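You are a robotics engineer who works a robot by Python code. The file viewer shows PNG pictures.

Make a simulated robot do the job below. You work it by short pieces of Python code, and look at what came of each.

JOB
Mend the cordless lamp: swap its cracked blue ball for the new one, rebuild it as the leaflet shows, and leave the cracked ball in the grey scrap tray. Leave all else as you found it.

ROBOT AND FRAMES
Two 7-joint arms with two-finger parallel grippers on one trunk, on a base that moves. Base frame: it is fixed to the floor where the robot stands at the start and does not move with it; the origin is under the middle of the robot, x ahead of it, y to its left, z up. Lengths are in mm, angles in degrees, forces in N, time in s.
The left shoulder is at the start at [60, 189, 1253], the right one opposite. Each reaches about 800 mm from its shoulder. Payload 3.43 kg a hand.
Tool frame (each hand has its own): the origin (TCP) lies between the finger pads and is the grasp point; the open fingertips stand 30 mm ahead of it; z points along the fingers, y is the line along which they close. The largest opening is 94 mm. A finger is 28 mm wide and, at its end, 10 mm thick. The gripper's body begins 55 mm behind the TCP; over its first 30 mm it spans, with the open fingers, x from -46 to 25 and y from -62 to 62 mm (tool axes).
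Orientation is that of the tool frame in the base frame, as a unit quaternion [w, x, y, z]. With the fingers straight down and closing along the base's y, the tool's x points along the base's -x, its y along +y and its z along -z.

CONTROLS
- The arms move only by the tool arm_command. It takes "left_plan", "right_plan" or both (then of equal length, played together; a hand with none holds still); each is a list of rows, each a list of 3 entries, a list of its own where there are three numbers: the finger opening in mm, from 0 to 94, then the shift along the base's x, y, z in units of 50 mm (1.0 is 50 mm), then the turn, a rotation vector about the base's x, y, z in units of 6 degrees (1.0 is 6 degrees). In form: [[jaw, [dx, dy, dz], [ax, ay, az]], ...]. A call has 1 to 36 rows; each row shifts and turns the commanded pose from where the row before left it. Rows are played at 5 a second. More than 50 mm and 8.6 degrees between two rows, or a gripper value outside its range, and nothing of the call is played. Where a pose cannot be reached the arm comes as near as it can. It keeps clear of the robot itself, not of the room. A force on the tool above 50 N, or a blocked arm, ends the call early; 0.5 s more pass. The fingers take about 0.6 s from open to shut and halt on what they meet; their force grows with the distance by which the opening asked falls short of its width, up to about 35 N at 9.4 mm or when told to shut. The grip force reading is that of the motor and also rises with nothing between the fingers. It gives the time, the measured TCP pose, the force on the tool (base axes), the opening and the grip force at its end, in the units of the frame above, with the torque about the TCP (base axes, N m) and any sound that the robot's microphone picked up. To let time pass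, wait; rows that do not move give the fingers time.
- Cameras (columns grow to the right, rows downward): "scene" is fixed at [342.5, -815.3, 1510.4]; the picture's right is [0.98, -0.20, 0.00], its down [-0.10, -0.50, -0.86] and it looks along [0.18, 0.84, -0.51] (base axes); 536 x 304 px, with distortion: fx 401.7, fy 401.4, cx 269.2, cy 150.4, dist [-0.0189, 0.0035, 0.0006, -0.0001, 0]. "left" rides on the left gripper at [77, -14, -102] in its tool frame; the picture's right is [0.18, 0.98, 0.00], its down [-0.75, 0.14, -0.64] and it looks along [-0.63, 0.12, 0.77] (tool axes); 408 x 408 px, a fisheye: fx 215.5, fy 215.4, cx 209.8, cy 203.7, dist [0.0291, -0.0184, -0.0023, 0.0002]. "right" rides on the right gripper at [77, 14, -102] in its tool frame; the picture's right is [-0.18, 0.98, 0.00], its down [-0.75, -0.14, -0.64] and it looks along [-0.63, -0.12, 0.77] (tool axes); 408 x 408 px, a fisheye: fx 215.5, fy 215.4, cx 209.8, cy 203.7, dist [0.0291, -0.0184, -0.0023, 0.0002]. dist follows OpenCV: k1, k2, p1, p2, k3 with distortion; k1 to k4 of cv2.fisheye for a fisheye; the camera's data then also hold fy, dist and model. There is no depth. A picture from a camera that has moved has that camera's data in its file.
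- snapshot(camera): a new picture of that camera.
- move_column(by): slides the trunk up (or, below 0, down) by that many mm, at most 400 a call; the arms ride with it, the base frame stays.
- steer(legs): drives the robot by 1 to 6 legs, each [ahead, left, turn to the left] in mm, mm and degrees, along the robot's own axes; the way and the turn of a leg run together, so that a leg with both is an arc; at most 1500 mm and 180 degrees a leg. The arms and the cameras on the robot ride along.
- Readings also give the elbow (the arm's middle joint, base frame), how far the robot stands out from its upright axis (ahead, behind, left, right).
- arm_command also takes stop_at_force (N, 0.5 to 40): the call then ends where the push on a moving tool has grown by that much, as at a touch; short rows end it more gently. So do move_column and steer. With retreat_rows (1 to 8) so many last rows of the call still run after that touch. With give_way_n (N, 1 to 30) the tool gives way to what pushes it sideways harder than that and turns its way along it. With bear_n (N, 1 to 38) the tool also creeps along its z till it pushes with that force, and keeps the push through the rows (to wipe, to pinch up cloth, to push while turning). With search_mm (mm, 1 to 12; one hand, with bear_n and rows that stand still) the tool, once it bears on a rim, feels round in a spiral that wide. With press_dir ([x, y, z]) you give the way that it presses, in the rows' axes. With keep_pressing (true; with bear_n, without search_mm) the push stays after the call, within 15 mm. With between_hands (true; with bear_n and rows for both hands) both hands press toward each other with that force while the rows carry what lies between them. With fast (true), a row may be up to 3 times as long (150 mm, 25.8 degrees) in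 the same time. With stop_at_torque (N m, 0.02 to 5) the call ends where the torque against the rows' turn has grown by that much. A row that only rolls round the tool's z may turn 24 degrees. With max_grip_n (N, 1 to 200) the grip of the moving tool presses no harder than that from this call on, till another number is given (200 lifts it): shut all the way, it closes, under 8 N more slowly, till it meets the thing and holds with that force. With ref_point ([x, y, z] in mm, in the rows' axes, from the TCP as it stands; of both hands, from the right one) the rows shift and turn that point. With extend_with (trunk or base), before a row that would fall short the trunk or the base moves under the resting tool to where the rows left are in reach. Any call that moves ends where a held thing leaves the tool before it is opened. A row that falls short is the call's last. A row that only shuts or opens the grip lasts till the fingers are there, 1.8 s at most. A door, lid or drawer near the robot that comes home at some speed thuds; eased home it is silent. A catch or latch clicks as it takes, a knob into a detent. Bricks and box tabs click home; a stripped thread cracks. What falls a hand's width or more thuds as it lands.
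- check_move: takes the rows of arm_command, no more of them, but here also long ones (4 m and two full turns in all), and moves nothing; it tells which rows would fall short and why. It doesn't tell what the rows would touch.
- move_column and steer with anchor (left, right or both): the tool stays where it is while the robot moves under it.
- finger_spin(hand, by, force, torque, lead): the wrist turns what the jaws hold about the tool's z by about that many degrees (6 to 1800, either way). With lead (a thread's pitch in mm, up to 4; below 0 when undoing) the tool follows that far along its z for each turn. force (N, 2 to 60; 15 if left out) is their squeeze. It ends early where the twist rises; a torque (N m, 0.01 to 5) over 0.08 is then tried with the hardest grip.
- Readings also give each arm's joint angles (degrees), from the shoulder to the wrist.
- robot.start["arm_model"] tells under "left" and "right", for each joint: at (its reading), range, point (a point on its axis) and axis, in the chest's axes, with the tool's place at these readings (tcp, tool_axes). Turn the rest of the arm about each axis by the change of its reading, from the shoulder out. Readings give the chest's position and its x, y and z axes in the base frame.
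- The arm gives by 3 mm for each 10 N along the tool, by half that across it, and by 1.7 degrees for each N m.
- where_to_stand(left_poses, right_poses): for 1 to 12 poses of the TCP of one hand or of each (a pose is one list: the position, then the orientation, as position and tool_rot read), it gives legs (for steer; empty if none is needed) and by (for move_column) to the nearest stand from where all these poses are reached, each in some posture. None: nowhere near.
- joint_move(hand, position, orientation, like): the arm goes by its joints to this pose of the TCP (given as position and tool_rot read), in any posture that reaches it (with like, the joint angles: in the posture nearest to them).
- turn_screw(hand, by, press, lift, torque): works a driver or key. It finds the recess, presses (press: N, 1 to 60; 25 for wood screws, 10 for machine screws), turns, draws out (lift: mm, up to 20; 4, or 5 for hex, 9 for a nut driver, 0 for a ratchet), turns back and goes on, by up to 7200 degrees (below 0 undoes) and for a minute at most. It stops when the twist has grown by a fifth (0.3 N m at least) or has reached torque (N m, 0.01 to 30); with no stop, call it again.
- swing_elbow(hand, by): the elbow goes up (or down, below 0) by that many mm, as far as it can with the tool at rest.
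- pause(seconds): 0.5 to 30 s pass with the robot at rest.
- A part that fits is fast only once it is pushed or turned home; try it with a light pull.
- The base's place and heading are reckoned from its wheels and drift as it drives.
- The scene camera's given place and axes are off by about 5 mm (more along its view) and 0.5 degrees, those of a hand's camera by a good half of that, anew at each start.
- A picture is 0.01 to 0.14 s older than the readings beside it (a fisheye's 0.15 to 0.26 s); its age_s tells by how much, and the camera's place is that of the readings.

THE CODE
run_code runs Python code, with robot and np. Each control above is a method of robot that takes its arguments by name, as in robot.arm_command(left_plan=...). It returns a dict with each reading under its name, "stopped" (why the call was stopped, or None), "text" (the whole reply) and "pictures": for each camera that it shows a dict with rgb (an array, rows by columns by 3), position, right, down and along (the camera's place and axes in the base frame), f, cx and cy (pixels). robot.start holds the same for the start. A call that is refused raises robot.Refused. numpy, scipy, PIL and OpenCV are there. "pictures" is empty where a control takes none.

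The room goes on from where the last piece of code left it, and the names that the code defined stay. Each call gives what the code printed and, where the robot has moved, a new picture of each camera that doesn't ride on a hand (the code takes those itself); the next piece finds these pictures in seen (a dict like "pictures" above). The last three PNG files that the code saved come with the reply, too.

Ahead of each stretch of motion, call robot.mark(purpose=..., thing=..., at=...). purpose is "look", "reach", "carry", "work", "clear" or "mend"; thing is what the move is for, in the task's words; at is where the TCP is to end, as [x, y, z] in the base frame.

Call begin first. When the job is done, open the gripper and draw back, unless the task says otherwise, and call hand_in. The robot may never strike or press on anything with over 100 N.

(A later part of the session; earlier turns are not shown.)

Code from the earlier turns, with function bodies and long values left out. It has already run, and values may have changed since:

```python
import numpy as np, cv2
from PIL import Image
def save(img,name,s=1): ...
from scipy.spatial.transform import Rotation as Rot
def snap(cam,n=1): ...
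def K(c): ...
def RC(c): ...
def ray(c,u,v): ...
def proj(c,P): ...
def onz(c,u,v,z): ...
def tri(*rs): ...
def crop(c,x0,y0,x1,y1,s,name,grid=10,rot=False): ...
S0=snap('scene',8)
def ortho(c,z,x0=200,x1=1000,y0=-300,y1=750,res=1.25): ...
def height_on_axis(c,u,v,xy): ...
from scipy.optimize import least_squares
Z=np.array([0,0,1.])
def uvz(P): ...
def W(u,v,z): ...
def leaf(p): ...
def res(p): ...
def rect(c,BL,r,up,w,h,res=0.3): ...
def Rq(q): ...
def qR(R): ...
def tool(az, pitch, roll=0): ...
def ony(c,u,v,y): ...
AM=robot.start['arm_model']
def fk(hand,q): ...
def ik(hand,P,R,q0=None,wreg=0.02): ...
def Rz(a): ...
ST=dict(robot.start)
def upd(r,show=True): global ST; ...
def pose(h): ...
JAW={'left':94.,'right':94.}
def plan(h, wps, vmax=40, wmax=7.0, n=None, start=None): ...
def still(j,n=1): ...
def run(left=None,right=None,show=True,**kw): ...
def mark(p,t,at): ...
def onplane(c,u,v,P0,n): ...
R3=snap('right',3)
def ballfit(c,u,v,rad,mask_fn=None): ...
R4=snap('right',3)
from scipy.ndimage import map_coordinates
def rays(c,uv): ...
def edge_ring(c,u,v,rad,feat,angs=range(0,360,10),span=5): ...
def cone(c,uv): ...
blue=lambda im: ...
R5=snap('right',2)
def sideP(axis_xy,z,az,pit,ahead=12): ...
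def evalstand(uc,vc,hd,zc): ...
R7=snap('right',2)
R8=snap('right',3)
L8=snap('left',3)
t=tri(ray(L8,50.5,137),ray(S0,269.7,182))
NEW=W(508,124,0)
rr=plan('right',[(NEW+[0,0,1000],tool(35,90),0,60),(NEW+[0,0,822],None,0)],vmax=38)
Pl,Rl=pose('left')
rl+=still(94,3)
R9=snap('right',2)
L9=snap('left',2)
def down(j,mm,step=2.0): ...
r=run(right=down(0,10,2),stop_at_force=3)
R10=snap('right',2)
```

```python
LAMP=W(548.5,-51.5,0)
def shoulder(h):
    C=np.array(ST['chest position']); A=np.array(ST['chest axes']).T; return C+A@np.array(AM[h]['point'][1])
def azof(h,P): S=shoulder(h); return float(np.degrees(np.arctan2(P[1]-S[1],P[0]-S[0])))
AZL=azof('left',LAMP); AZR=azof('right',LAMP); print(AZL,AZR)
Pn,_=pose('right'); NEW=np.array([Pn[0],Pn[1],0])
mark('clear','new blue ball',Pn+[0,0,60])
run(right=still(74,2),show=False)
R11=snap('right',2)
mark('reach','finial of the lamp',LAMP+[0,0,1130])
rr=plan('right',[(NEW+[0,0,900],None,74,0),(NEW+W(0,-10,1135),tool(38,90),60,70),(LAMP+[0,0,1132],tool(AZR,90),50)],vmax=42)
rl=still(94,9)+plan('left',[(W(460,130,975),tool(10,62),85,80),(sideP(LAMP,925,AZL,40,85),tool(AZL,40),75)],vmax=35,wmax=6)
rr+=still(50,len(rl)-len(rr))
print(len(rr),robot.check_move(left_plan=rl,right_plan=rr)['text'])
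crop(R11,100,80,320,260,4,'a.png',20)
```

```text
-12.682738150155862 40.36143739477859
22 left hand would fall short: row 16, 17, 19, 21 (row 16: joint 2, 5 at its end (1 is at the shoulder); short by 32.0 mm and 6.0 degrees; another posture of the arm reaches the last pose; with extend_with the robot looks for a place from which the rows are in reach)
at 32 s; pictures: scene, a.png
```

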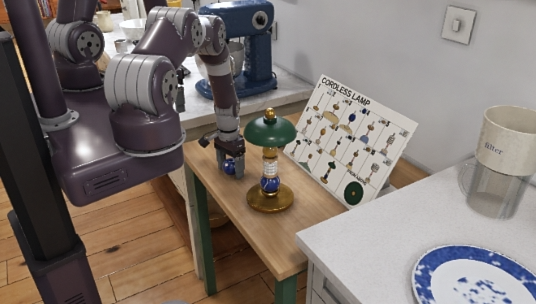

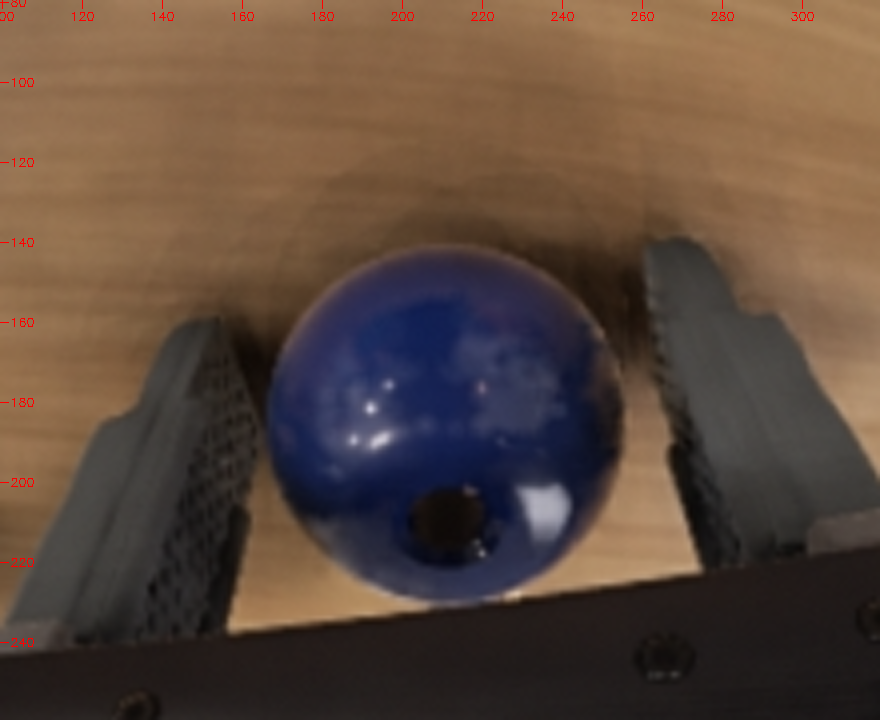

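```python
SH={h:shoulder(h) for h in('left','right')}
def cyl(h,P): d=np.array(P)[:2]-SH[h][:2]; return float(np.hypot(*d)),float(np.degrees(np.arctan2(d[1],d[0])))
def cpose(h,x):
    r,ph,z,pit,ro=x[:5]; S=SH[h]
    return np.array([S[0]+r*np.cos(np.radians(ph)),S[1]+r*np.sin(np.radians(ph)),z]),tool(ph,pit,ro)
def ccoord(h,P=None,R=None):
    if P is None: P,R=pose(h)
    r,ph=cyl(h,P); zl=Rz(-ph)@R[:,2]; pit=np.degrees(np.arctan2(-zl[2],zl[0]))
    M=tool(ph,pit,0).T@R; ro=np.degrees(np.arctan2(M[1,0],M[0,0])); return np.array([r,ph,P[2],pit,ro])
def cplan(h,wps,vmax=40,wmax=7.0,n=None,start=None,ramp=3):
    # wps: (r,phi,z,pitch,roll,jaw,blend); the tool's z stays in the arm's plane
    P0,R0=pose(h) if start is None else start
    x0=np.append(ccoord(h,P0,R0),JAW[h]); X=[x0]; Bs=[0]
    for w in wps:
        w=list(w)+[None]*(7-len(w)); X.append(np.array([X[-1][i] if w[i] is None else w[i] for i in range(6)],float)); Bs.append(w[6] or 0)
    N=len(X); Ln=[max(np.linalg.norm(cpose(h,X[i+1])[0]-cpose(h,X[i])[0]),1e-6) for i in range(N-1)]
    at=lambda i,t:X[i]+(X[i+1]-X[i])*t; D=[]
    for i in range(N-1):
        t0=min(Bs[i]/Ln[i],.5); t1=1-(min(Bs[i+1]/Ln[i],.5) if i<N-2 else 0)
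        D+=[at(i,t) for t in np.linspace(t0,t1,40)]
        if i<N-2 and Bs[i+1]>0:
            a,m,b=at(i,t1),X[i+1],at(i+1,min(Bs[i+1]/Ln[i+1],.5)); D+=[(1-t)**2*a+2*t*(1-t)*m+t*t*b for t in np.linspace(0,1,20)]
    PR=[cpose(h,x) for x in D]; s=[0]
    for a,b in zip(PR,PR[1:]): s.append(s[-1]+max(np.linalg.norm(b[0]-a[0])/vmax,np.degrees(Rot.from_matrix(b[1]@a[1].T).magnitude())/wmax,1e-9))
    s=np.array(s);T=s[-1];D=np.array(D)
    if n is None: n=max(int(np.ceil(T))+ramp-1,2)
    wt=np.minimum(1,np.minimum(np.arange(1,n+1),np.arange(n,0,-1))/ramp); ss=np.cumsum(wt)/wt.sum()*T
    res=Rot.from_matrix(R0@PR[0][1].T).as_rotvec(); rows=[]; prev=(P0,R0)
    for x in ss:
        c=np.array([np.interp(x,s,D[:,i]) for i in range(6)]); P,R=cpose(h,c); R=Rot.from_rotvec(res*(1-x/T)).as_matrix()@R
        rows.append([float(np.clip(c[5],0,94)),[float(a) for a in (P-prev[0])/50],[float(a) for a in np.degrees(Rot.from_matrix(R@prev[1].T).as_rotvec())/6]]); prev=(P,R)
    return rows
RL,PHL=cyl('left',LAMP); print(RL,PHL,ccoord('left'))
rr=plan('right',[(NEW+[0,0,900],None,74,0),(NEW+W(0,-10,1135),tool(38,90),60,70),(LAMP+[0,0,1132],tool(AZR,90),50)],vmax=42)
rl=still(94,9)+cplan('left',[(RL-80,PHL,925,40,0,75)],vmax=35,wmax=6.5)
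rr+=still(50,len(rl)-len(rr))
print(len(rr),robot.check_move(left_plan=rl,right_plan=rr)['text'])
```

```text
461.39948322807794 -12.682738150155862 [278.88318941  45.133387   999.4         90.15737792  17.36660013]
22 every row is in reach
at 32 s; pictures: scene
```

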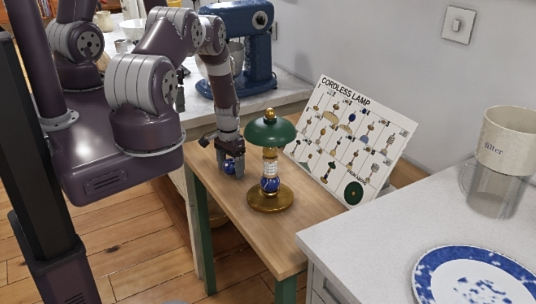

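```python
run(left=rl,right=rr)
R12=snap('right',4); L12=snap('left',4)
crop(R12,110,40,310,240,5,'a.png',10); crop(L12,0,0,408,408,3,'b.png',20)
print(ccoord('left'),ccoord('right'))
```

```text
t 37.6 stopped None | base [123.1, 18.9, 27.8] chest [124.5, 20.7, 1250.3]
  left [463.6, 131.8, 925.6] uvz [481.8 -12.  925.6] F [0.6, 0.1, -0.4] T [0.02, -0.01, 0.01] w 75.2 g 0.1 q [-40.4, 39.8, 53.8, 100.6, -0.1, -64.3, -0.2]
  right [538.9, 114.8, 1131.1] uvz [ 548.7  -50.6 1131.1] F [0.3, -0.1, -0.2] T [0.0, -0.02, -0.03] w 49.8 g 0.2 q [-12.7, 12.5, 22.0, 104.0, -0.2, 41.3, 0.2]
  extra {"left joints allow a turn about the tool's z of": [170.0, -170.0], "right joints allow a turn about the tool's z of": [170.0, -170.0]}
[ 3.83917878e+02 -1.25529286e+01  9.25600000e+02  3.99792338e+01
  3.75585598e-01] [ 3.59802112e+02  4.04762229e+01  1.13110000e+03  8.99320836e+01
 -1.88672674e-02]
at 38 s; pictures: scene, a.png, b.png
```

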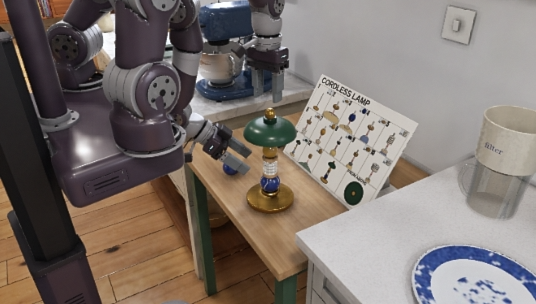

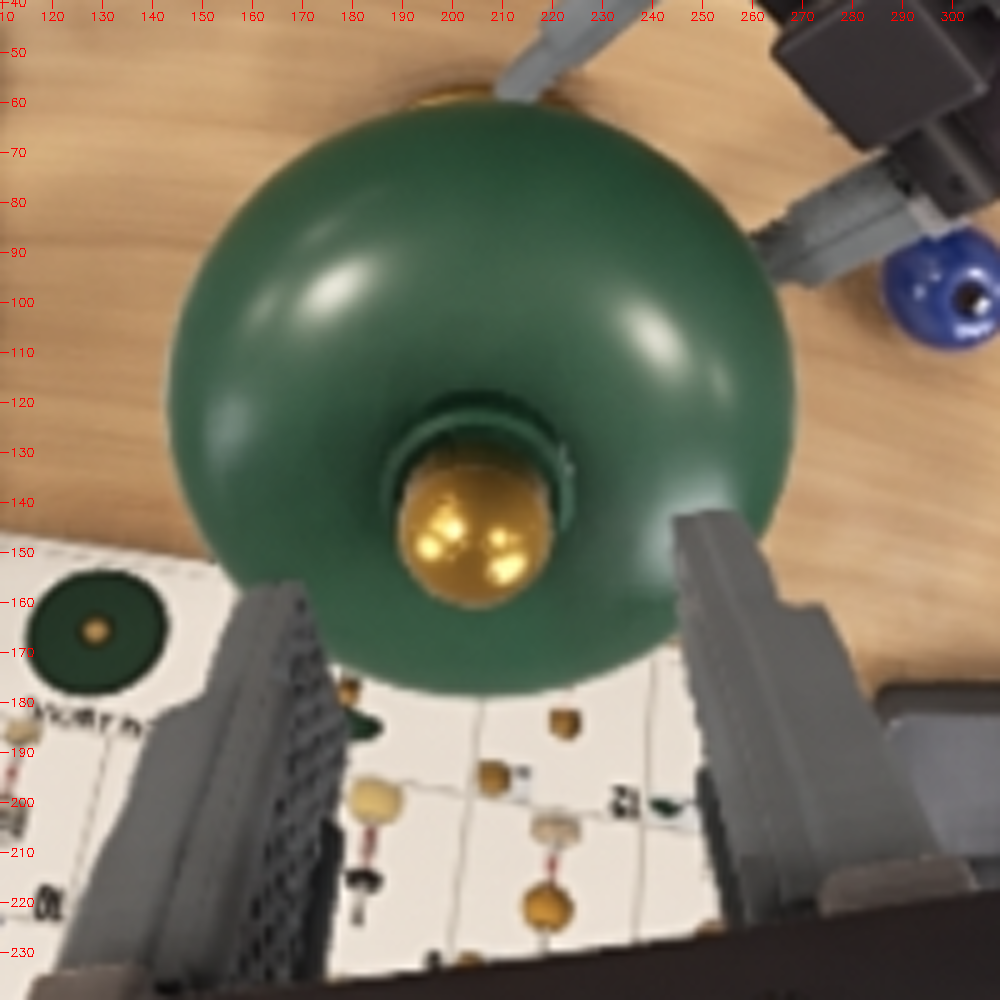

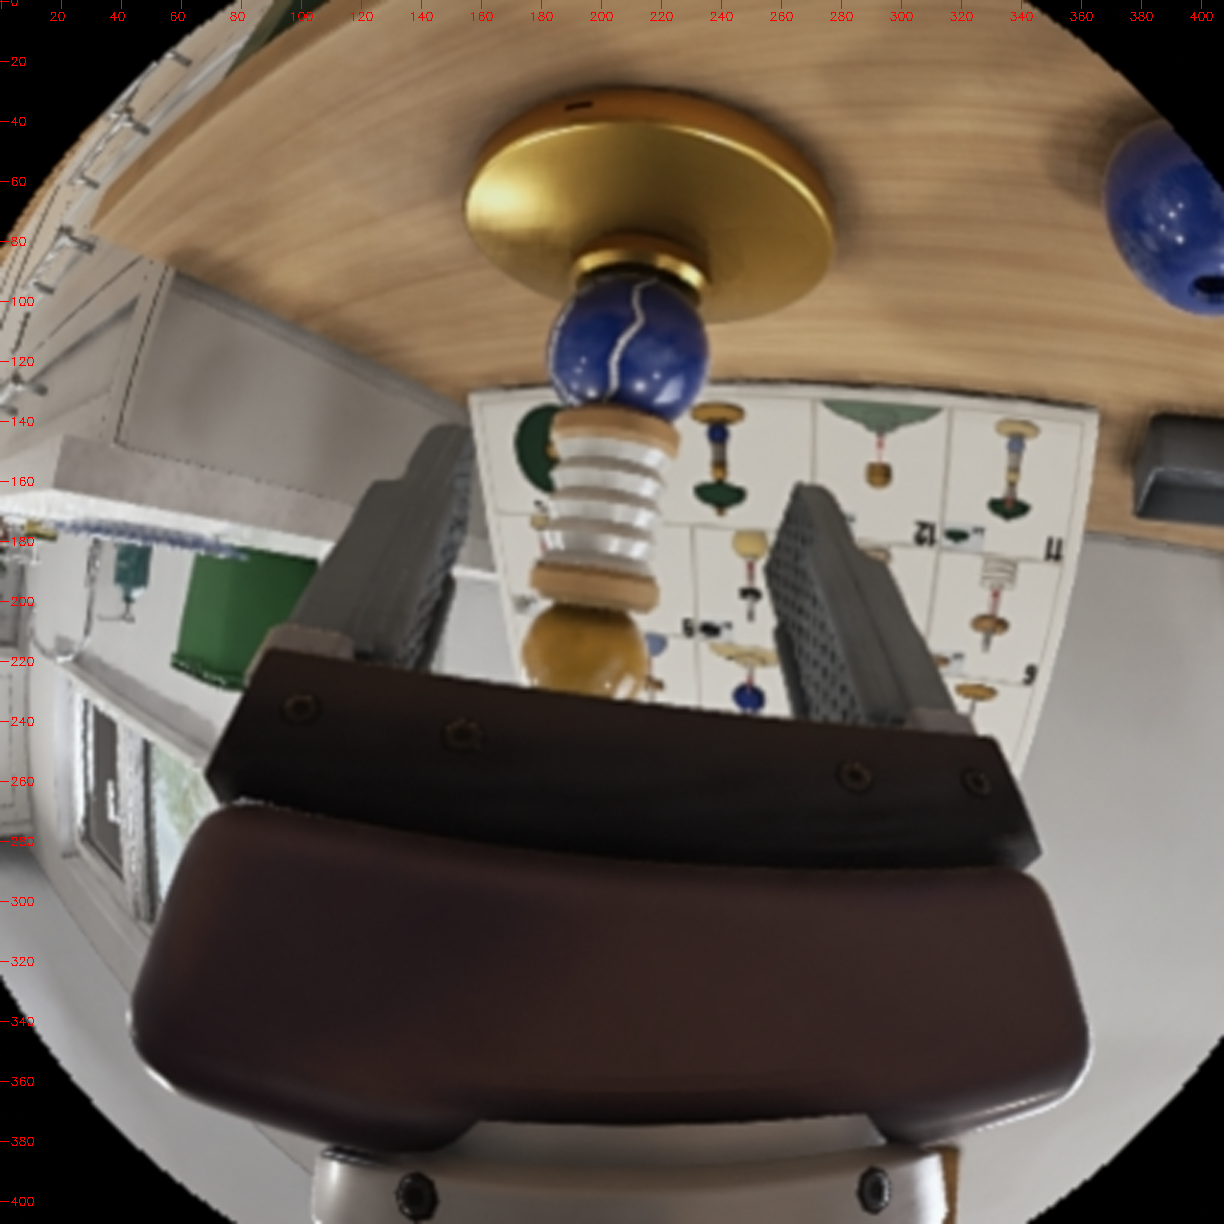

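```python
def elev(c,A,z0,z1,half=60,res=0.25,name=None,grid=True):
    d=np.array(A)[:2]-c['position'][:2]; d/=np.linalg.norm(d); lft=np.array([-d[1],d[0],0])
    ss=np.arange(half,-half,-res); zs=np.arange(z1,z0,-res); Sg,Zg=np.meshgrid(ss,zs)
    P=np.array([A[0],A[1],0])+Sg.ravel()[:,None]*lft+Zg.ravel()[:,None]*Z
    uv=proj(c,P).astype(np.float32)
    im=cv2.remap(np.clip(c['rgb'],0,255).astype(np.uint8),uv[:,0].reshape(Sg.shape),uv[:,1].reshape(Sg.shape),cv2.INTER_CUBIC)
    if grid:
        for z in range(int(np.ceil(z0/10)*10),int(z1),10):
            y=int(round((z1-z)/res)); cv2.line(im,(0,y),(14,y),(255,0,0),1); cv2.putText(im,str(z),(16,y+4),0,0.4,(255,0,0),1); x=int(half/res); cv2.line(im,(x-3,y),(x+3,y),(255,0,0),1)
        for t in range(-int(half/10)*10,int(half),10):
            x=int(round((half-t)/res)); cv2.line(im,(x,0),(x,10),(255,0,0),1); cv2.putText(im,str(t),(x-8,22),0,0.35,(255,0,0),1)
    if name: Image.fromarray(im).save(name)
    return im
S12=snap('scene',6)
a=elev(L12,LAMP,760,990,80,0.2); Image.fromarray(a).save('a.png')
elev(S12,LAMP,760,1100,80,0.3,'b.png')
gold=lambda im: im[...,0]-im[...,1]
e=edge_ring(R12,204.7,145.3,15.5,gold,angs=range(-10,200,10),span=4); cf=cone(R12,e)
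e=edge_ring(R8,116.8,169.5,11.5,gold,angs=range(20,200,10),span=3); cf8=cone(R8,e)
t=tri(cf[:2],cf8[:2]); print('finial R12+R8',uvz(t[0]),t[1],2*np.linalg.norm(t[0]-cf[0])*np.sin(cf[2]))
t=tri(cf[:2],ray(S0,269.6,112.6)); print('finial R12+S',uvz(t[0]),t[1])
t=tri(ray(L12,209,117.5),ray(S0,269.7,182)); print('blue L12+S',uvz(t[0]),t[1])
t=tri(ray(L12,209,117.5),ray(L8,50.5,137)); print('blue L12+L8',uvz(t[0]),t[1])
for z in (1058,1062,1066): o,d=cf[:2]; print(z,uvz(o+d*(z-o[2])/d[2]))
c10=cone(R11,edge_ring(R11,210.7,185.5,45,lambda im: im[...,2]-0.6*im[...,0],angs=list(range(0,60,10))+list(range(120,360,10))))
Pq,Rq_=pose('right')
print('held ball in tool', tool(35,90).T@(c10[0]+c10[1]*29/np.sin(c10[2])-np.array([NEW[0],NEW[1],813])), np.degrees(c10[2]))
```

```text
finial R12+R8 [ 552.8  -55.  1056.3] [0.3, 0.3] 27.19701409507261
finial R12+S [ 547.1  -55.2 1064.2] [1.7, 1.7]
blue L12+S [547.5 -52.6 842.8] [0.7, 0.7]
blue L12+L8 [550.3 -52.8 841.8] [0.9, 0.9]
1058 [ 551.6  -55.2 1058. ]
1062 [ 549.8  -55.5 1062. ]
1066 [ 548.   -55.8 1066. ]
held ball in tool [-4.17791337 -2.3462814  15.92970875] 11.612514672023543
at 38 s; pictures: a.png, b.png
```

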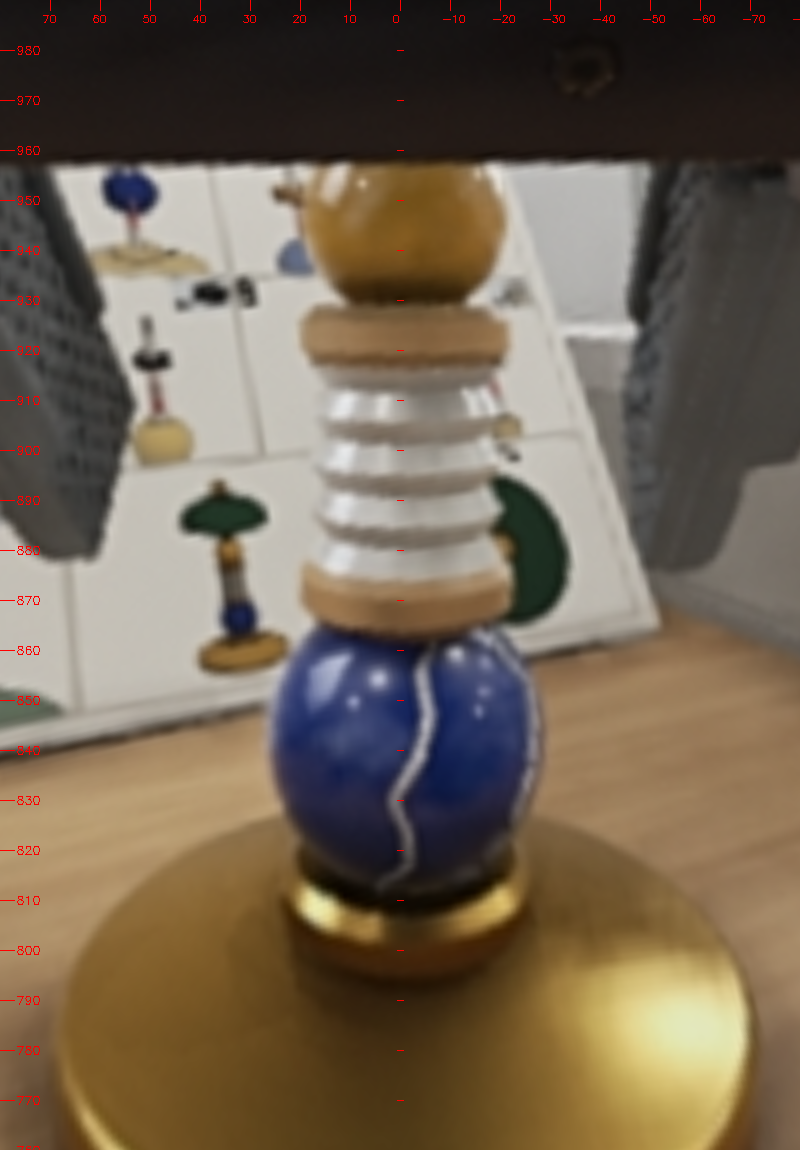

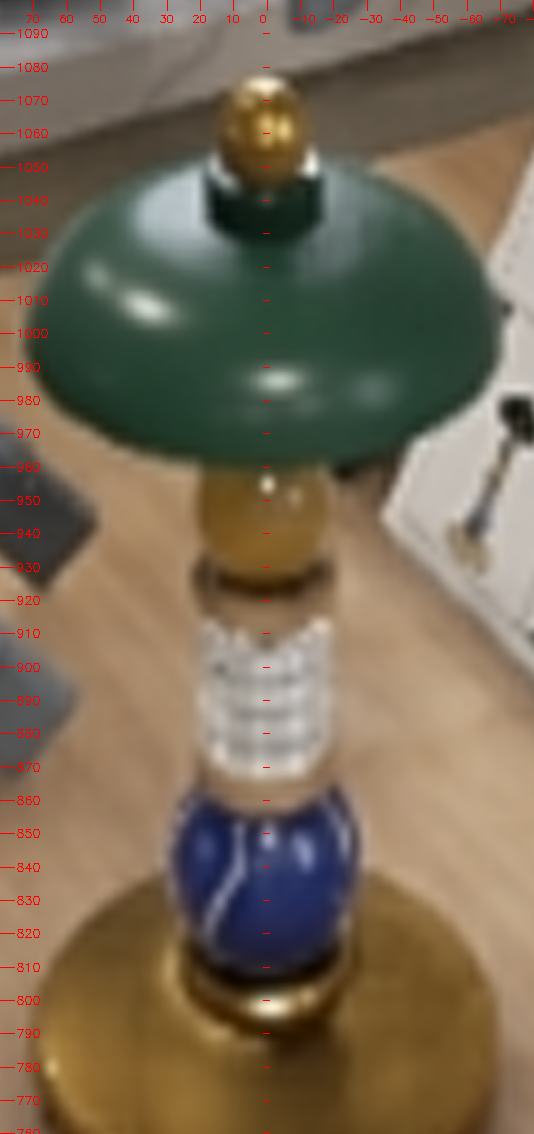

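```python
def bright(c,g=0.6): d=dict(c); d['rgb']=255*(np.clip(c['rgb'],0,255)/255)**g; return d
crop(bright(R12,0.8),135,130,285,240,8,'a.png',10)
crop(bright(L12,0.6),105,130,305,245,7,'b.png',10)
crop(S12,245,50,300,130,14,'c.png',5)
for h,c,w in (('right',R12,49.8),('left',L12,75.2)):
    P,R=pose(h); print(h,'cam in tool',(R.T@(c['position']-P)).round(1)); print(proj(c,[P+R@[x,y,30] for y in(-w/2,w/2) for x in (14,11,-11,-14)]).round(1))
P,R=pose('right'); print(proj(S12,[P+R@[x,y,30] for y in(-34.9,24.9) for x in (11,-11)]).round(1),proj(S12,[LAMP+[0,0,1062]]))
```

```text
right cam in tool [  76.7   14.  -101.6]
[[171.  157.7]
 [172.2 161.4]
 [180.3 186.5]
 [181.4 189.7]
 [243.1 145.5]
 [243.6 149.5]
 [246.5 176.4]
 [246.9 179.8]]
left cam in tool [  78.   -13.7 -101.9]
[[156.6 144.5]
 [156.3 148.5]
 [154.9 175.3]
 [154.7 178.6]
 [263.8 162.4]
 [262.5 166. ]
 [253.4 190.2]
 [252.2 193.3]]
[[278.3 103.2]
 [283.5 100.4]
 [259.6  97.5]
 [264.9  94.8]] [[269.94242244 112.47179192]]
at 38 s; pictures: a.png, b.png, c.png
```

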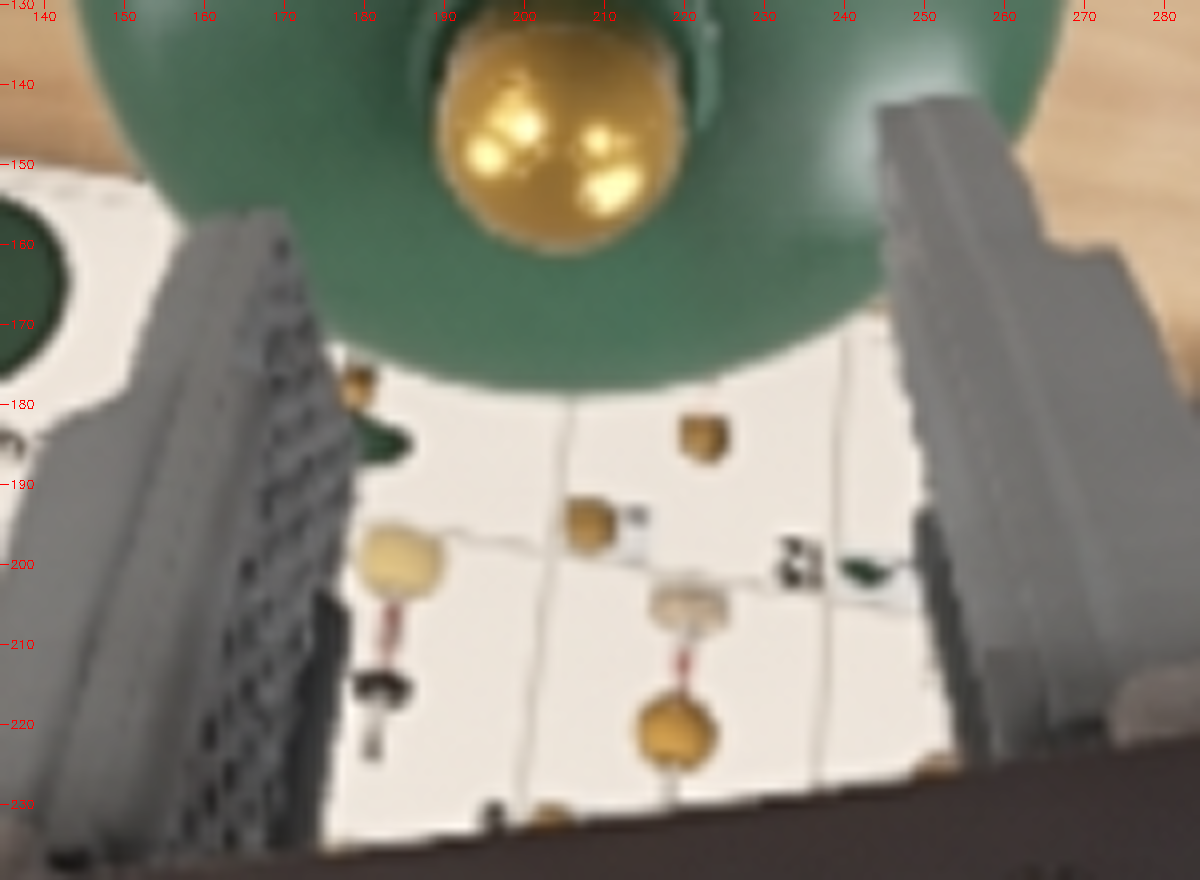

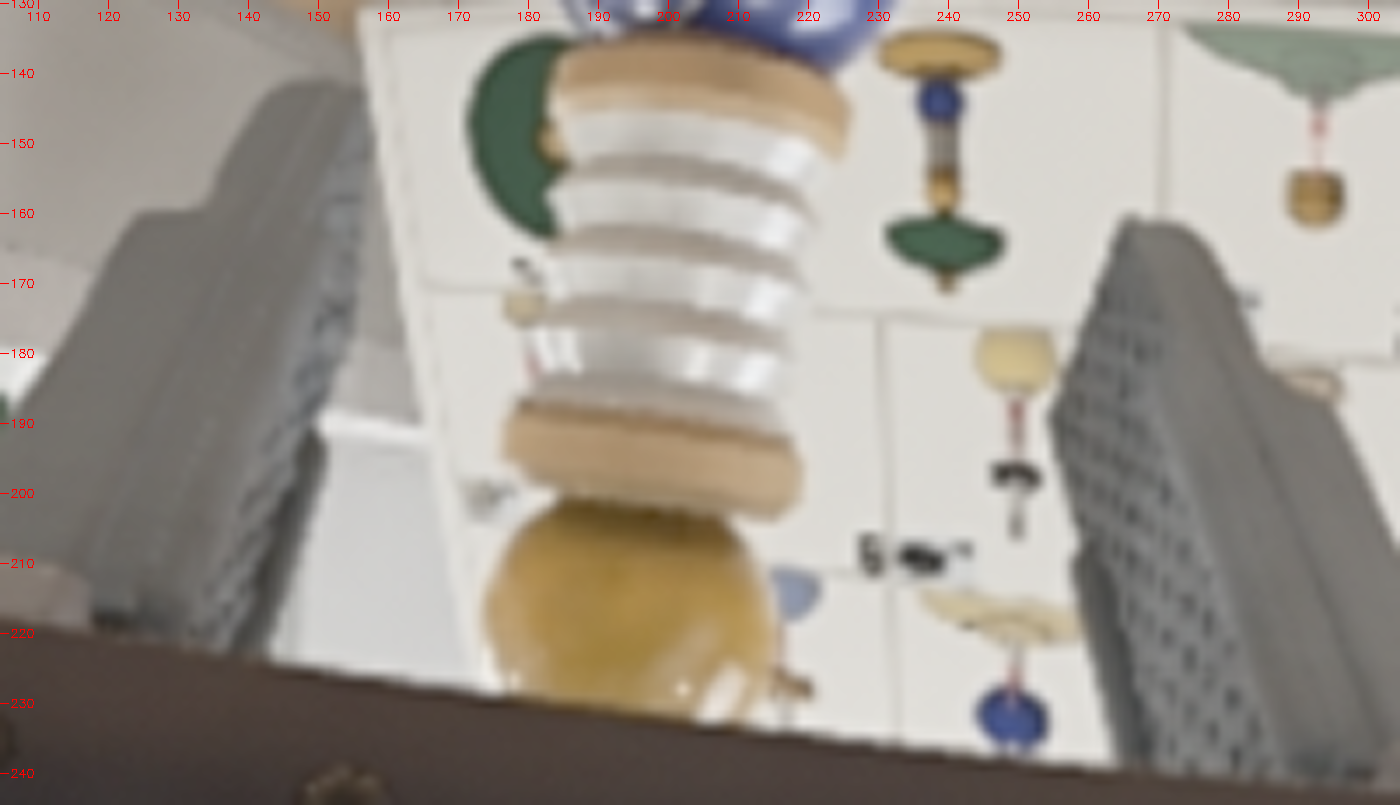

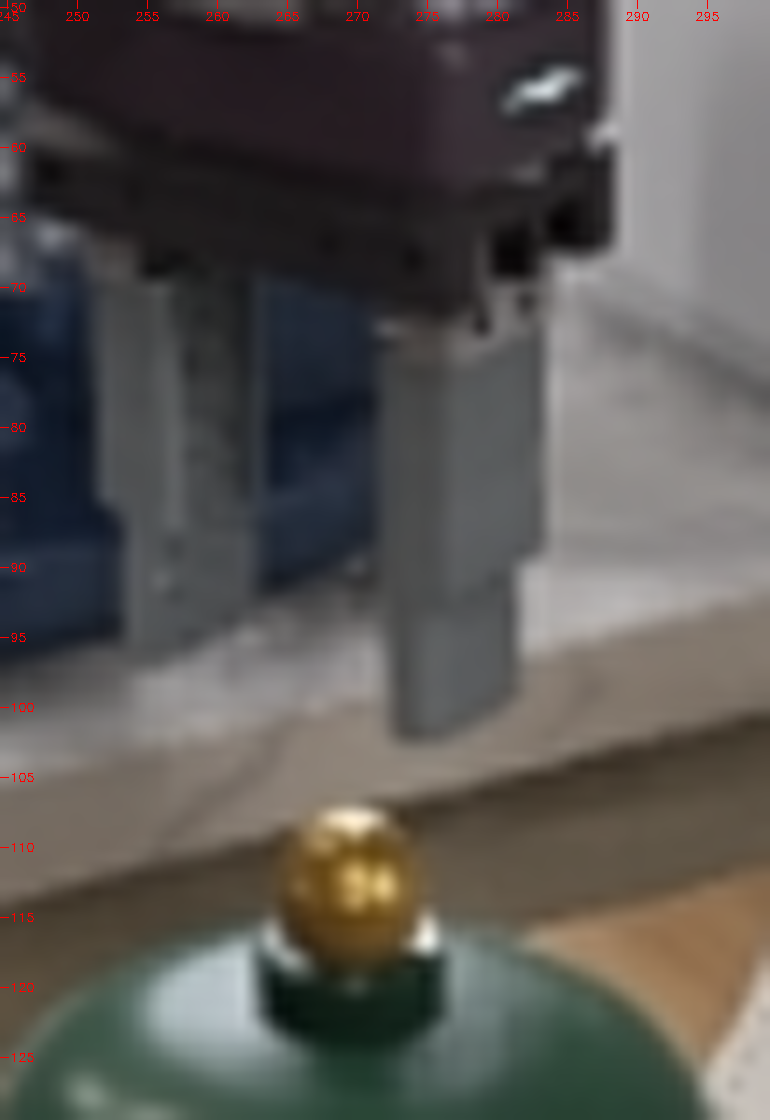

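```python
P,R=pose('right')
def toolcam(h,c):
    P,R=pose(h); d=dict(c); d['position']=R.T@(c['position']-P)
    for k in('right','down','along'): d[k]=R.T@c[k]
    return d
TR_=toolcam('right',R12); TL_=toolcam('left',L12)
print('R sym line',proj(TR_,[[14,0,30],[0,0,30],[0,0,10],[0,0,0]]).round(1)); print('L sym',proj(TL_,[[14,0,30],[0,0,30],[0,0,10],[0,0,0]]).round(1))
def grad_ring(c,u,v,rad,angs=range(0,360,10),span=3,sign=0):
    out=[];I=c['rgb']
    for a in np.radians(list(angs)):
        rr=np.arange(rad-span,rad+span,.1); x=u+rr*np.cos(a); y=v+rr*np.sin(a)
        f=np.stack([map_coordinates(I[...,k],[y,x],order=3) for k in range(3)],1); g=np.linalg.norm(f[6:]-f[:-6],axis=1); k=np.argmax(g)+3; out.append((x[k],y[k]))
    return np.array(out)
for nm,c in (('R5',R5),('R7',R7),('R8',R8),('R11',R11)):
    u0=209.2 if nm=='R5' else 210.7
    cc=dict(TR_); cc['rgb']=c['rgb']; k=cone(cc,grad_ring(cc,u0,185.3,44.5)); print(nm,np.degrees(k[2]).round(2),[(k[0]+k[1]*D/2/np.sin(k[2])).round(1) for D in(55,58)])
c3=cone(R3,grad_ring(R3,200.3,86.5,17.3));c4=cone(R4,grad_ring(R4,207.8,139,30));c5=cone(R5,grad_ring(R5,209.2,184.8,44.5))
t=tri(c3[:2],c4[:2],c5[:2]); print(uvz(t[0]),t[1],[round(2*np.linalg.norm(t[0]-c[0])*np.sin(c[2]),1) for c in(c3,c4,c5)])
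print(R12['position']-P, {k:TR_[k].round(3) for k in('position','right','down','along')},{k:TL_[k].round(3) for k in('position','right','down','along')})
```

```text
R sym line [[206.4 151.3]
 [210.2 168.7]
 [210.3 184.9]
 [210.3 194.5]]
L sym [[211.6 152.7]
 [207.9 170.1]
 [207.7 186.3]
 [207.7 195.9]]
R5 11.93 [array([ 2.2, -0.2,  7.7]), array([-1.8, -0.9, 13.6])]
R7 11.87 [array([0.9, 0.2, 7.6]), array([-3.3, -0.6, 13.6])]
R8 11.91 [array([1.1, 0.2, 7.3]), array([-3. , -0.6, 13.2])]
R11 11.9 [array([1.4, 0.8, 7.7]), array([-2.7,  0.1, 13.6])]
[ 987.  -160.7  803.4] [0.3, 0.4, 0.6] [np.float64(54.7), np.float64(55.8), np.float64(55.9)]
[-67.7 -39.  101.5] {'position': array([  76.689,   14.044, -101.627]), 'right': array([-0.183,  0.983,  0.   ]), 'down': array([-0.754, -0.141, -0.642]), 'along': array([-0.631, -0.118,  0.767])} {'position': array([  77.984,  -13.694, -101.92 ]), 'right': array([ 0.185,  0.983, -0.003]), 'down': array([-0.754,  0.14 , -0.642]), 'along': array([-0.63 ,  0.121,  0.767])}
at 38 s; pictures: none, as the robot has not moved
```

```python
kf=cone(R12,grad_ring(R12,204.6,145.3,15.4,angs=range(-10,200,8),span=2.5))
kf8=cone(R8,grad_ring(R8,116.8,169.5,11.3,angs=range(30,220,8),span=2.5))
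kb=cone(L12,grad_ring(L12,209,116.5,26.3,angs=list(range(-30,45,5))+list(range(140,225,5)),span=2.5))
ka=cone(L12,grad_ring(L12,195,218,21,angs=list(range(-45,30,5))+list(range(155,230,5)),span=2.5))
kb8=cone(L8,grad_ring(L8,50.5,137,12,angs=range(-120,90,8),span=2.5))
def cross(a,b):
    M=np.array([a[1][:2],-b[1][:2]]).T; t=np.linalg.solve(M,b[0][:2]-a[0][:2]); return a[0]+a[1]*t[0],b[0]+b[1]*t[1],2*t[0]*np.sin(a[2]),2*t[1]*np.sin(b[2])
for n,a,b in (('fin x blue',kf,kb),('fin x amber',kf,ka),('fin x fin8',kf,kf8)):
    x=cross(a,b); print(n,uvz(x[0]),uvz(x[1]),round(x[2],1),round(x[3],1))
print('blue by size',[uvz(kb[0]+kb[1]*D/2/np.sin(kb[2])) for D in (55,56)]); t=tri(kb[:2],kb8[:2]); print(uvz(t[0]),t[1])
# shade rim and neck from R12 / R8
green=lambda im: im[...,1]-im[...,0]
def circ_fit(obs,x0):
    def f(p):
        out=[]
        for c,uv in obs:
            Q=np.array([onz(c,u,v,p[2]) for u,v in uv]); out.append(np.linalg.norm(Q[:,:2]-p[:2],axis=1)-p[3])
        return np.concatenate(out)
    s_=least_squares(f,x0,loss='soft_l1',f_scale=.5); return s_.x,np.abs(s_.fun).mean()
def ring_from_model(c,Cc,rad,angs,span=3):
    pts=[]; I=c['rgb']
    for a in np.radians(list(angs)):
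        e=np.array([np.cos(a),np.sin(a),0]); p=proj(c,[Cc+e*rad])[0]; tg=proj(c,[Cc+rad*np.array([np.cos(a+.01),np.sin(a+.01),0])])[0]-p; nn=np.array([tg[1],-tg[0]]); nn/=np.linalg.norm(nn)
        rr=np.arange(-span,span,.1); x=p[0]+rr*nn[0]; y=p[1]+rr*nn[1]
        f=np.stack([map_coordinates(I[...,k],[y,x],order=3) for k in range(3)],1); g=np.linalg.norm(f[6:]-f[:-6],axis=1); k=np.argmax(g)+3; pts.append((x[k],y[k]))
    return np.array(pts)
x=np.array([*W(552,-54,0)[:2],997,71.])
for it in range(3):
    obs=[(R12,ring_from_model(R12,x[:3],x[3],range(115,330,6),4)),(R8,ring_from_model(R8,x[:3],x[3],range(100,300,6),4))]
    x,e=circ_fit(obs,x); print('shade',uvz(x[:3]),x[3].round(1),e.round(2))
```

```text
fin x blue [ 554.6  -54.6 1051.8] [554.6 -54.6 840. ] 28.2 53.3
fin x amber [ 554.1  -54.7 1052.9] [554.1 -54.7 947.1] 28.0 42.1
fin x fin8 [ 553.   -54.9 1055.2] [ 553.   -54.9 1057.9] 27.7 27.0
blue by size [array([560.8, -57.8, 837. ]), array([564.4, -59.6, 835.3])]
[549.1 -50.9 842.2] [1.1, 1.1]
shade [552.6 -55.1 997.3] 72.1 0.78
shade [552.7 -55.1 997.4] 72.2 0.95
shade [552.7 -55.1 997.4] 72.2 0.94
at 38 s; pictures: none, as the robot has not moved
```

```python
LAMP=W(553.5,-54.5,0); AZR=azof('right',LAMP)
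mark('reach','finial of the lamp',LAMP+[0,0,1081])
run(right=plan('right',[(LAMP+[0,0,1081],tool(AZR,90),44)],vmax=20))
R13=snap('right',3)
crop(R13,140,110,280,240,8,'a.png',10)
P,R=pose('right'); print(proj(R13,[P+R@[0,0,z] for z in (15,20,25,30,35)]).round(1))
S13=snap('scene',3); crop(S13,245,70,300,140,14,'b.png',5)
```

```text
t 38.9 stopped None | base [123.1, 18.9, 27.8] chest [124.6, 20.7, 1250.3]
  left [463.7, 131.8, 925.6] uvz [481.9 -12.1 925.6] F [0.5, 1.3, -0.1] T [-0.02, -0.01, 0.03] w 75.2 g 0.0 q [-40.4, 39.8, 53.8, 100.6, 0.0, -64.3, -0.2]
  right [545.0, 110.9, 1081.3] uvz [ 553.3  -56.2 1081.3] F [-0.5, 0.1, 0.6] T [0.01, 0.01, -0.02] w 44.2 g 0.1 q [-11.6, 17.7, 25.8, 103.0, 0.6, 33.3, -0.6]
  extra {"right joints allow a turn about the tool's z of": [170.0, -170.0]}
[[208.6 180.9]
 [208.7 176.7]
 [208.7 172.7]
 [208.7 168.9]
 [208.8 165.4]]
at 39 s; pictures: scene, a.png, b.png
```

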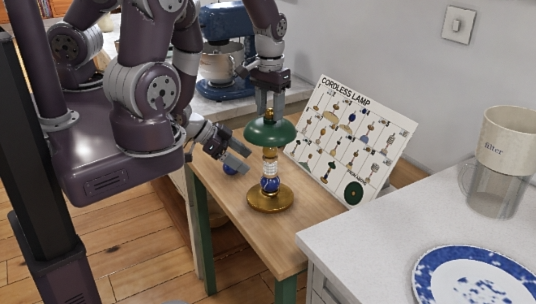

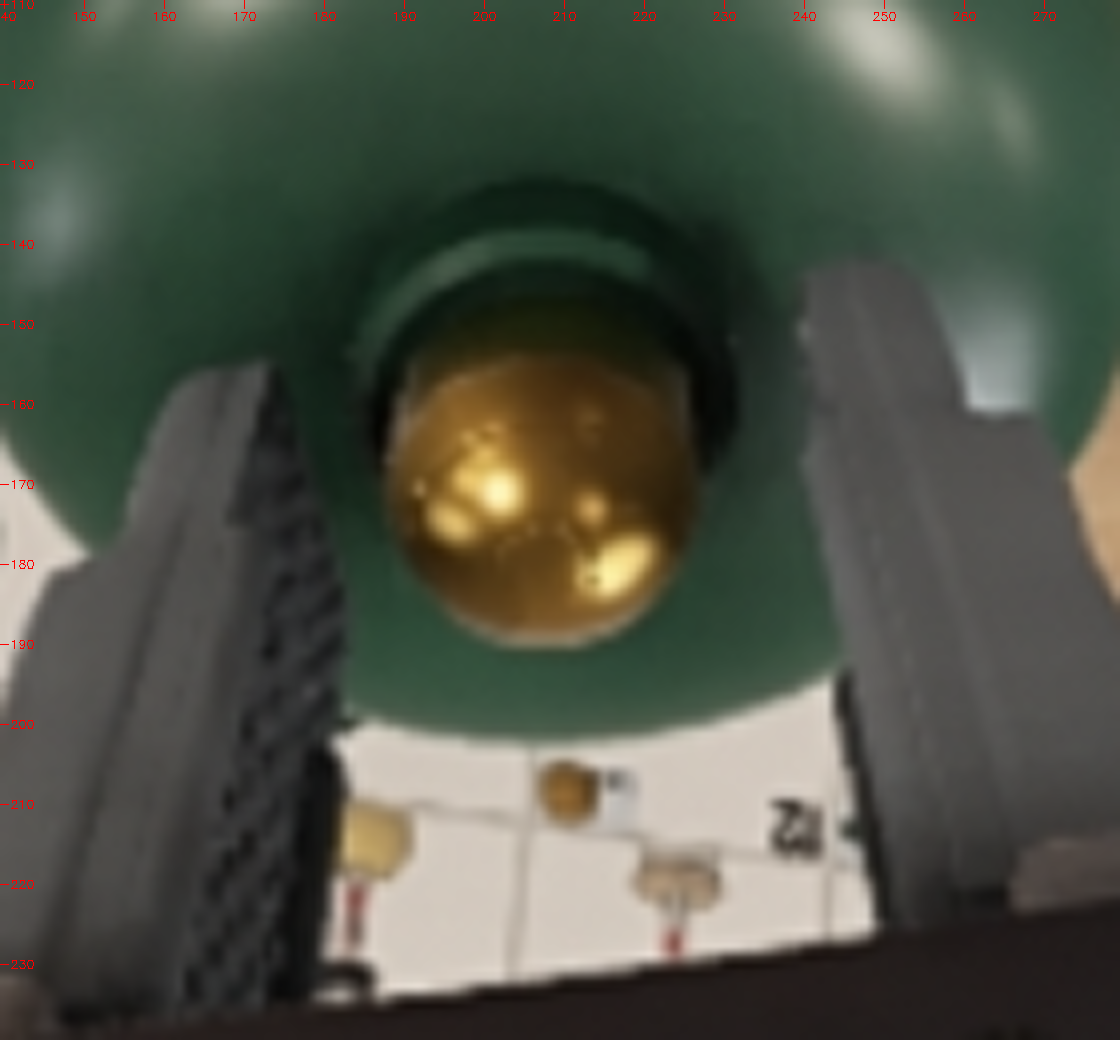

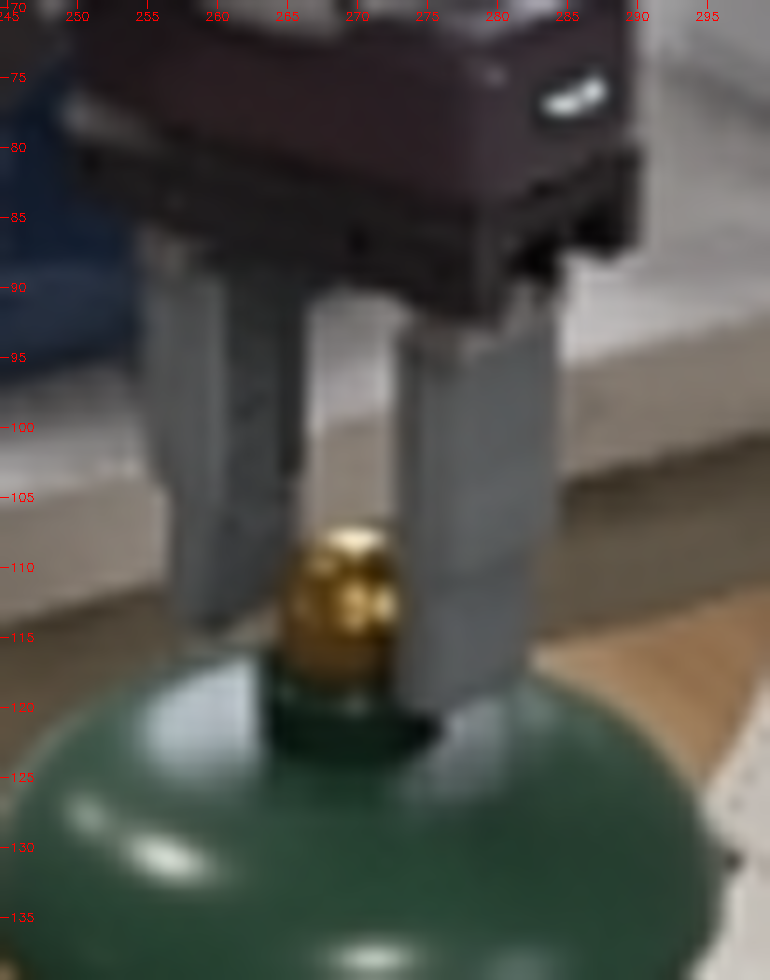

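```python
k13=cone(R13,grad_ring(R13,207.5,171,19.5,angs=range(-10,195,6),span=2.5)); P,R=pose('right')
t=tri(k13[:2],kf[:2],kf8[:2]); print(uvz(t[0]),t[1],'tool',(R.T@(t[0]-P)).round(1),[round(2*np.linalg.norm(t[0]-c[0])*np.sin(c[2]),1) for c in(k13,kf,kf8)])
t=tri(k13[:2],kf[:2]); print(uvz(t[0]),t[1],'tool',(R.T@(t[0]-P)).round(1))
for nm,q,rad in (('cyl top',(207.7,153.3),13.6),('cyl bottom',(208,146),13.6),('neck top',(208,138),17.5),('neck foot',(208,132),17.5)):
    o,d=ray(R13,*q); dist=np.linalg.norm((t[0]-o)[:2])-rad; print(nm,(o+d*dist/np.linalg.norm(d[:2]))[2].round(1))
```

```text
[ 553.5  -55.9 1055.3] [1.3, 1.1, 1.0] tool [-0.2 -0.  26. ] [np.float64(26.5), np.float64(27.7), np.float64(27.3)]
[ 555.8  -55.5 1049.9] [1.0, 1.0] tool [-2.5 -0.5 31.4]
cyl top 1049.1
cyl bottom 1037.2
neck top 1031.4
neck foot 1018.9
at 39 s; pictures: none, as the robot has not moved
```

```python
rows=[[38,[0,0,-1.5/50],[0,0,0]],[34,[0,0,-1.5/50],[0,0,0]]]+still(0,4)
run(right=rows,max_grip_n=25)
R14=snap('right',2); crop(R14,140,110,280,240,6,'a.png',10)
```

```text
t 40.6 stopped None | base [123.1, 18.9, 27.8] chest [124.7, 20.0, 1251.0]
  left [463.8, 131.5, 925.5] uvz [481.9 -12.4 925.5] F [-0.9, -0.8, -0.7] T [-0.04, 0.01, -0.02] w 75.2 g 0.0 q [-40.4, 39.9, 53.8, 100.6, -0.1, -64.3, -0.2]
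  right [547.4, 111.9, 1081.2] uvz [ 555.9  -55.9 1081.2] F [1.6, -1.5, 4.9] T [0.0, -0.01, 0.01] w 26.2 g 20.9 q [-11.6, 18.0, 25.7, 102.7, 0.4, 33.4, -0.4]
  extra {'left_mean force': [0.08, 0.02, 0.31], 'right_mean force': [1.09, -1.92, 5.37], "right joints allow a turn about the tool's z of": [170.0, -170.0]}
at 41 s; pictures: scene, a.png
```

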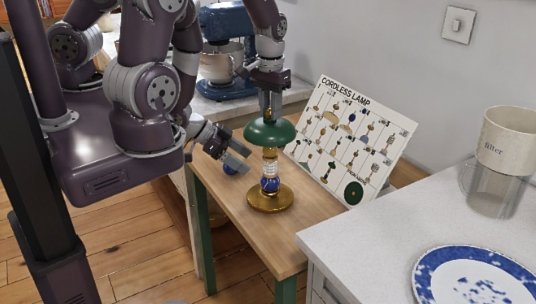

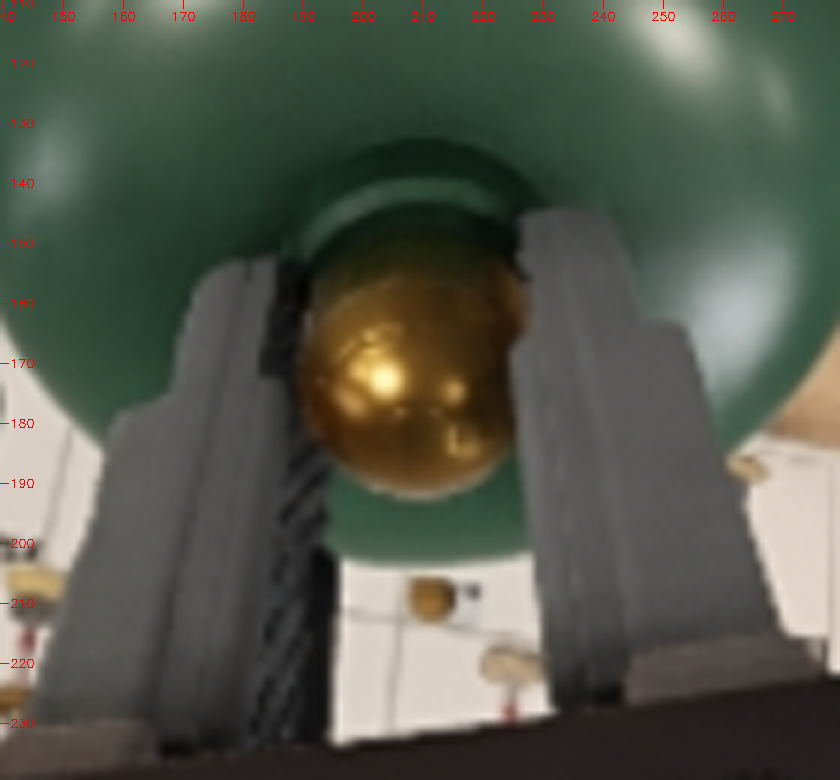

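```python
S14=snap('scene',4)
def up(j,mm,step=2.0):
    n=int(np.ceil(mm/step)); return [[float(j),[0,0,mm/n/50],[0,0,0]] for _ in range(n)]
mark('work','finial of the lamp',LAMP+[0,0,1090])
r=run(right=up(0,10,1.7)+still(0,2),stop_at_force=10)
R15=snap('right',2); S15=snap('scene',4)
crop(R15,140,110,280,240,6,'a.png',10)
im=np.hstack([cv2.resize(np.clip(s_['rgb'][95:220,240:300],0,255).astype(np.uint8),None,fx=7,fy=7,interpolation=cv2.INTER_CUBIC) for s_ in (S13,S14,S15)]); Image.fromarray(im).save('b.png')
```

```text
t 42.1 stopped stopped in row 5 (right hand): the force on the tool changed by as much as was asked; the commanded pose now lies on the row's line, as far along as the tool got | base [123.1, 18.9, 27.8] chest [124.9, 20.6, 1252.0]
  left [463.9, 131.7, 925.5] uvz [482.1 -12.2 925.5] F [0.5, -0.2, 0.1] T [-0.02, 0.0, -0.02] w 75.2 g 0.1 q [-40.4, 39.8, 53.8, 100.6, -0.1, -64.4, -0.2]
  right [547.4, 111.9, 1081.2] uvz [ 555.9  -55.9 1081.2] F [1.0, -1.8, -0.3] T [-0.05, -0.03, -0.01] w 26.2 g 21.2 q [-11.7, 17.9, 25.8, 102.8, 0.4, 33.4, -0.3]
  extra {"right joints allow a turn about the tool's z of": [170.0, -170.0], 'stopped in row 5 (right hand)': "the force on the tool changed by as much as was asked; the commanded pose now lies on the row's line, as far along as the tool got"}
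at 42 s; pictures: scene, a.png, b.png
```

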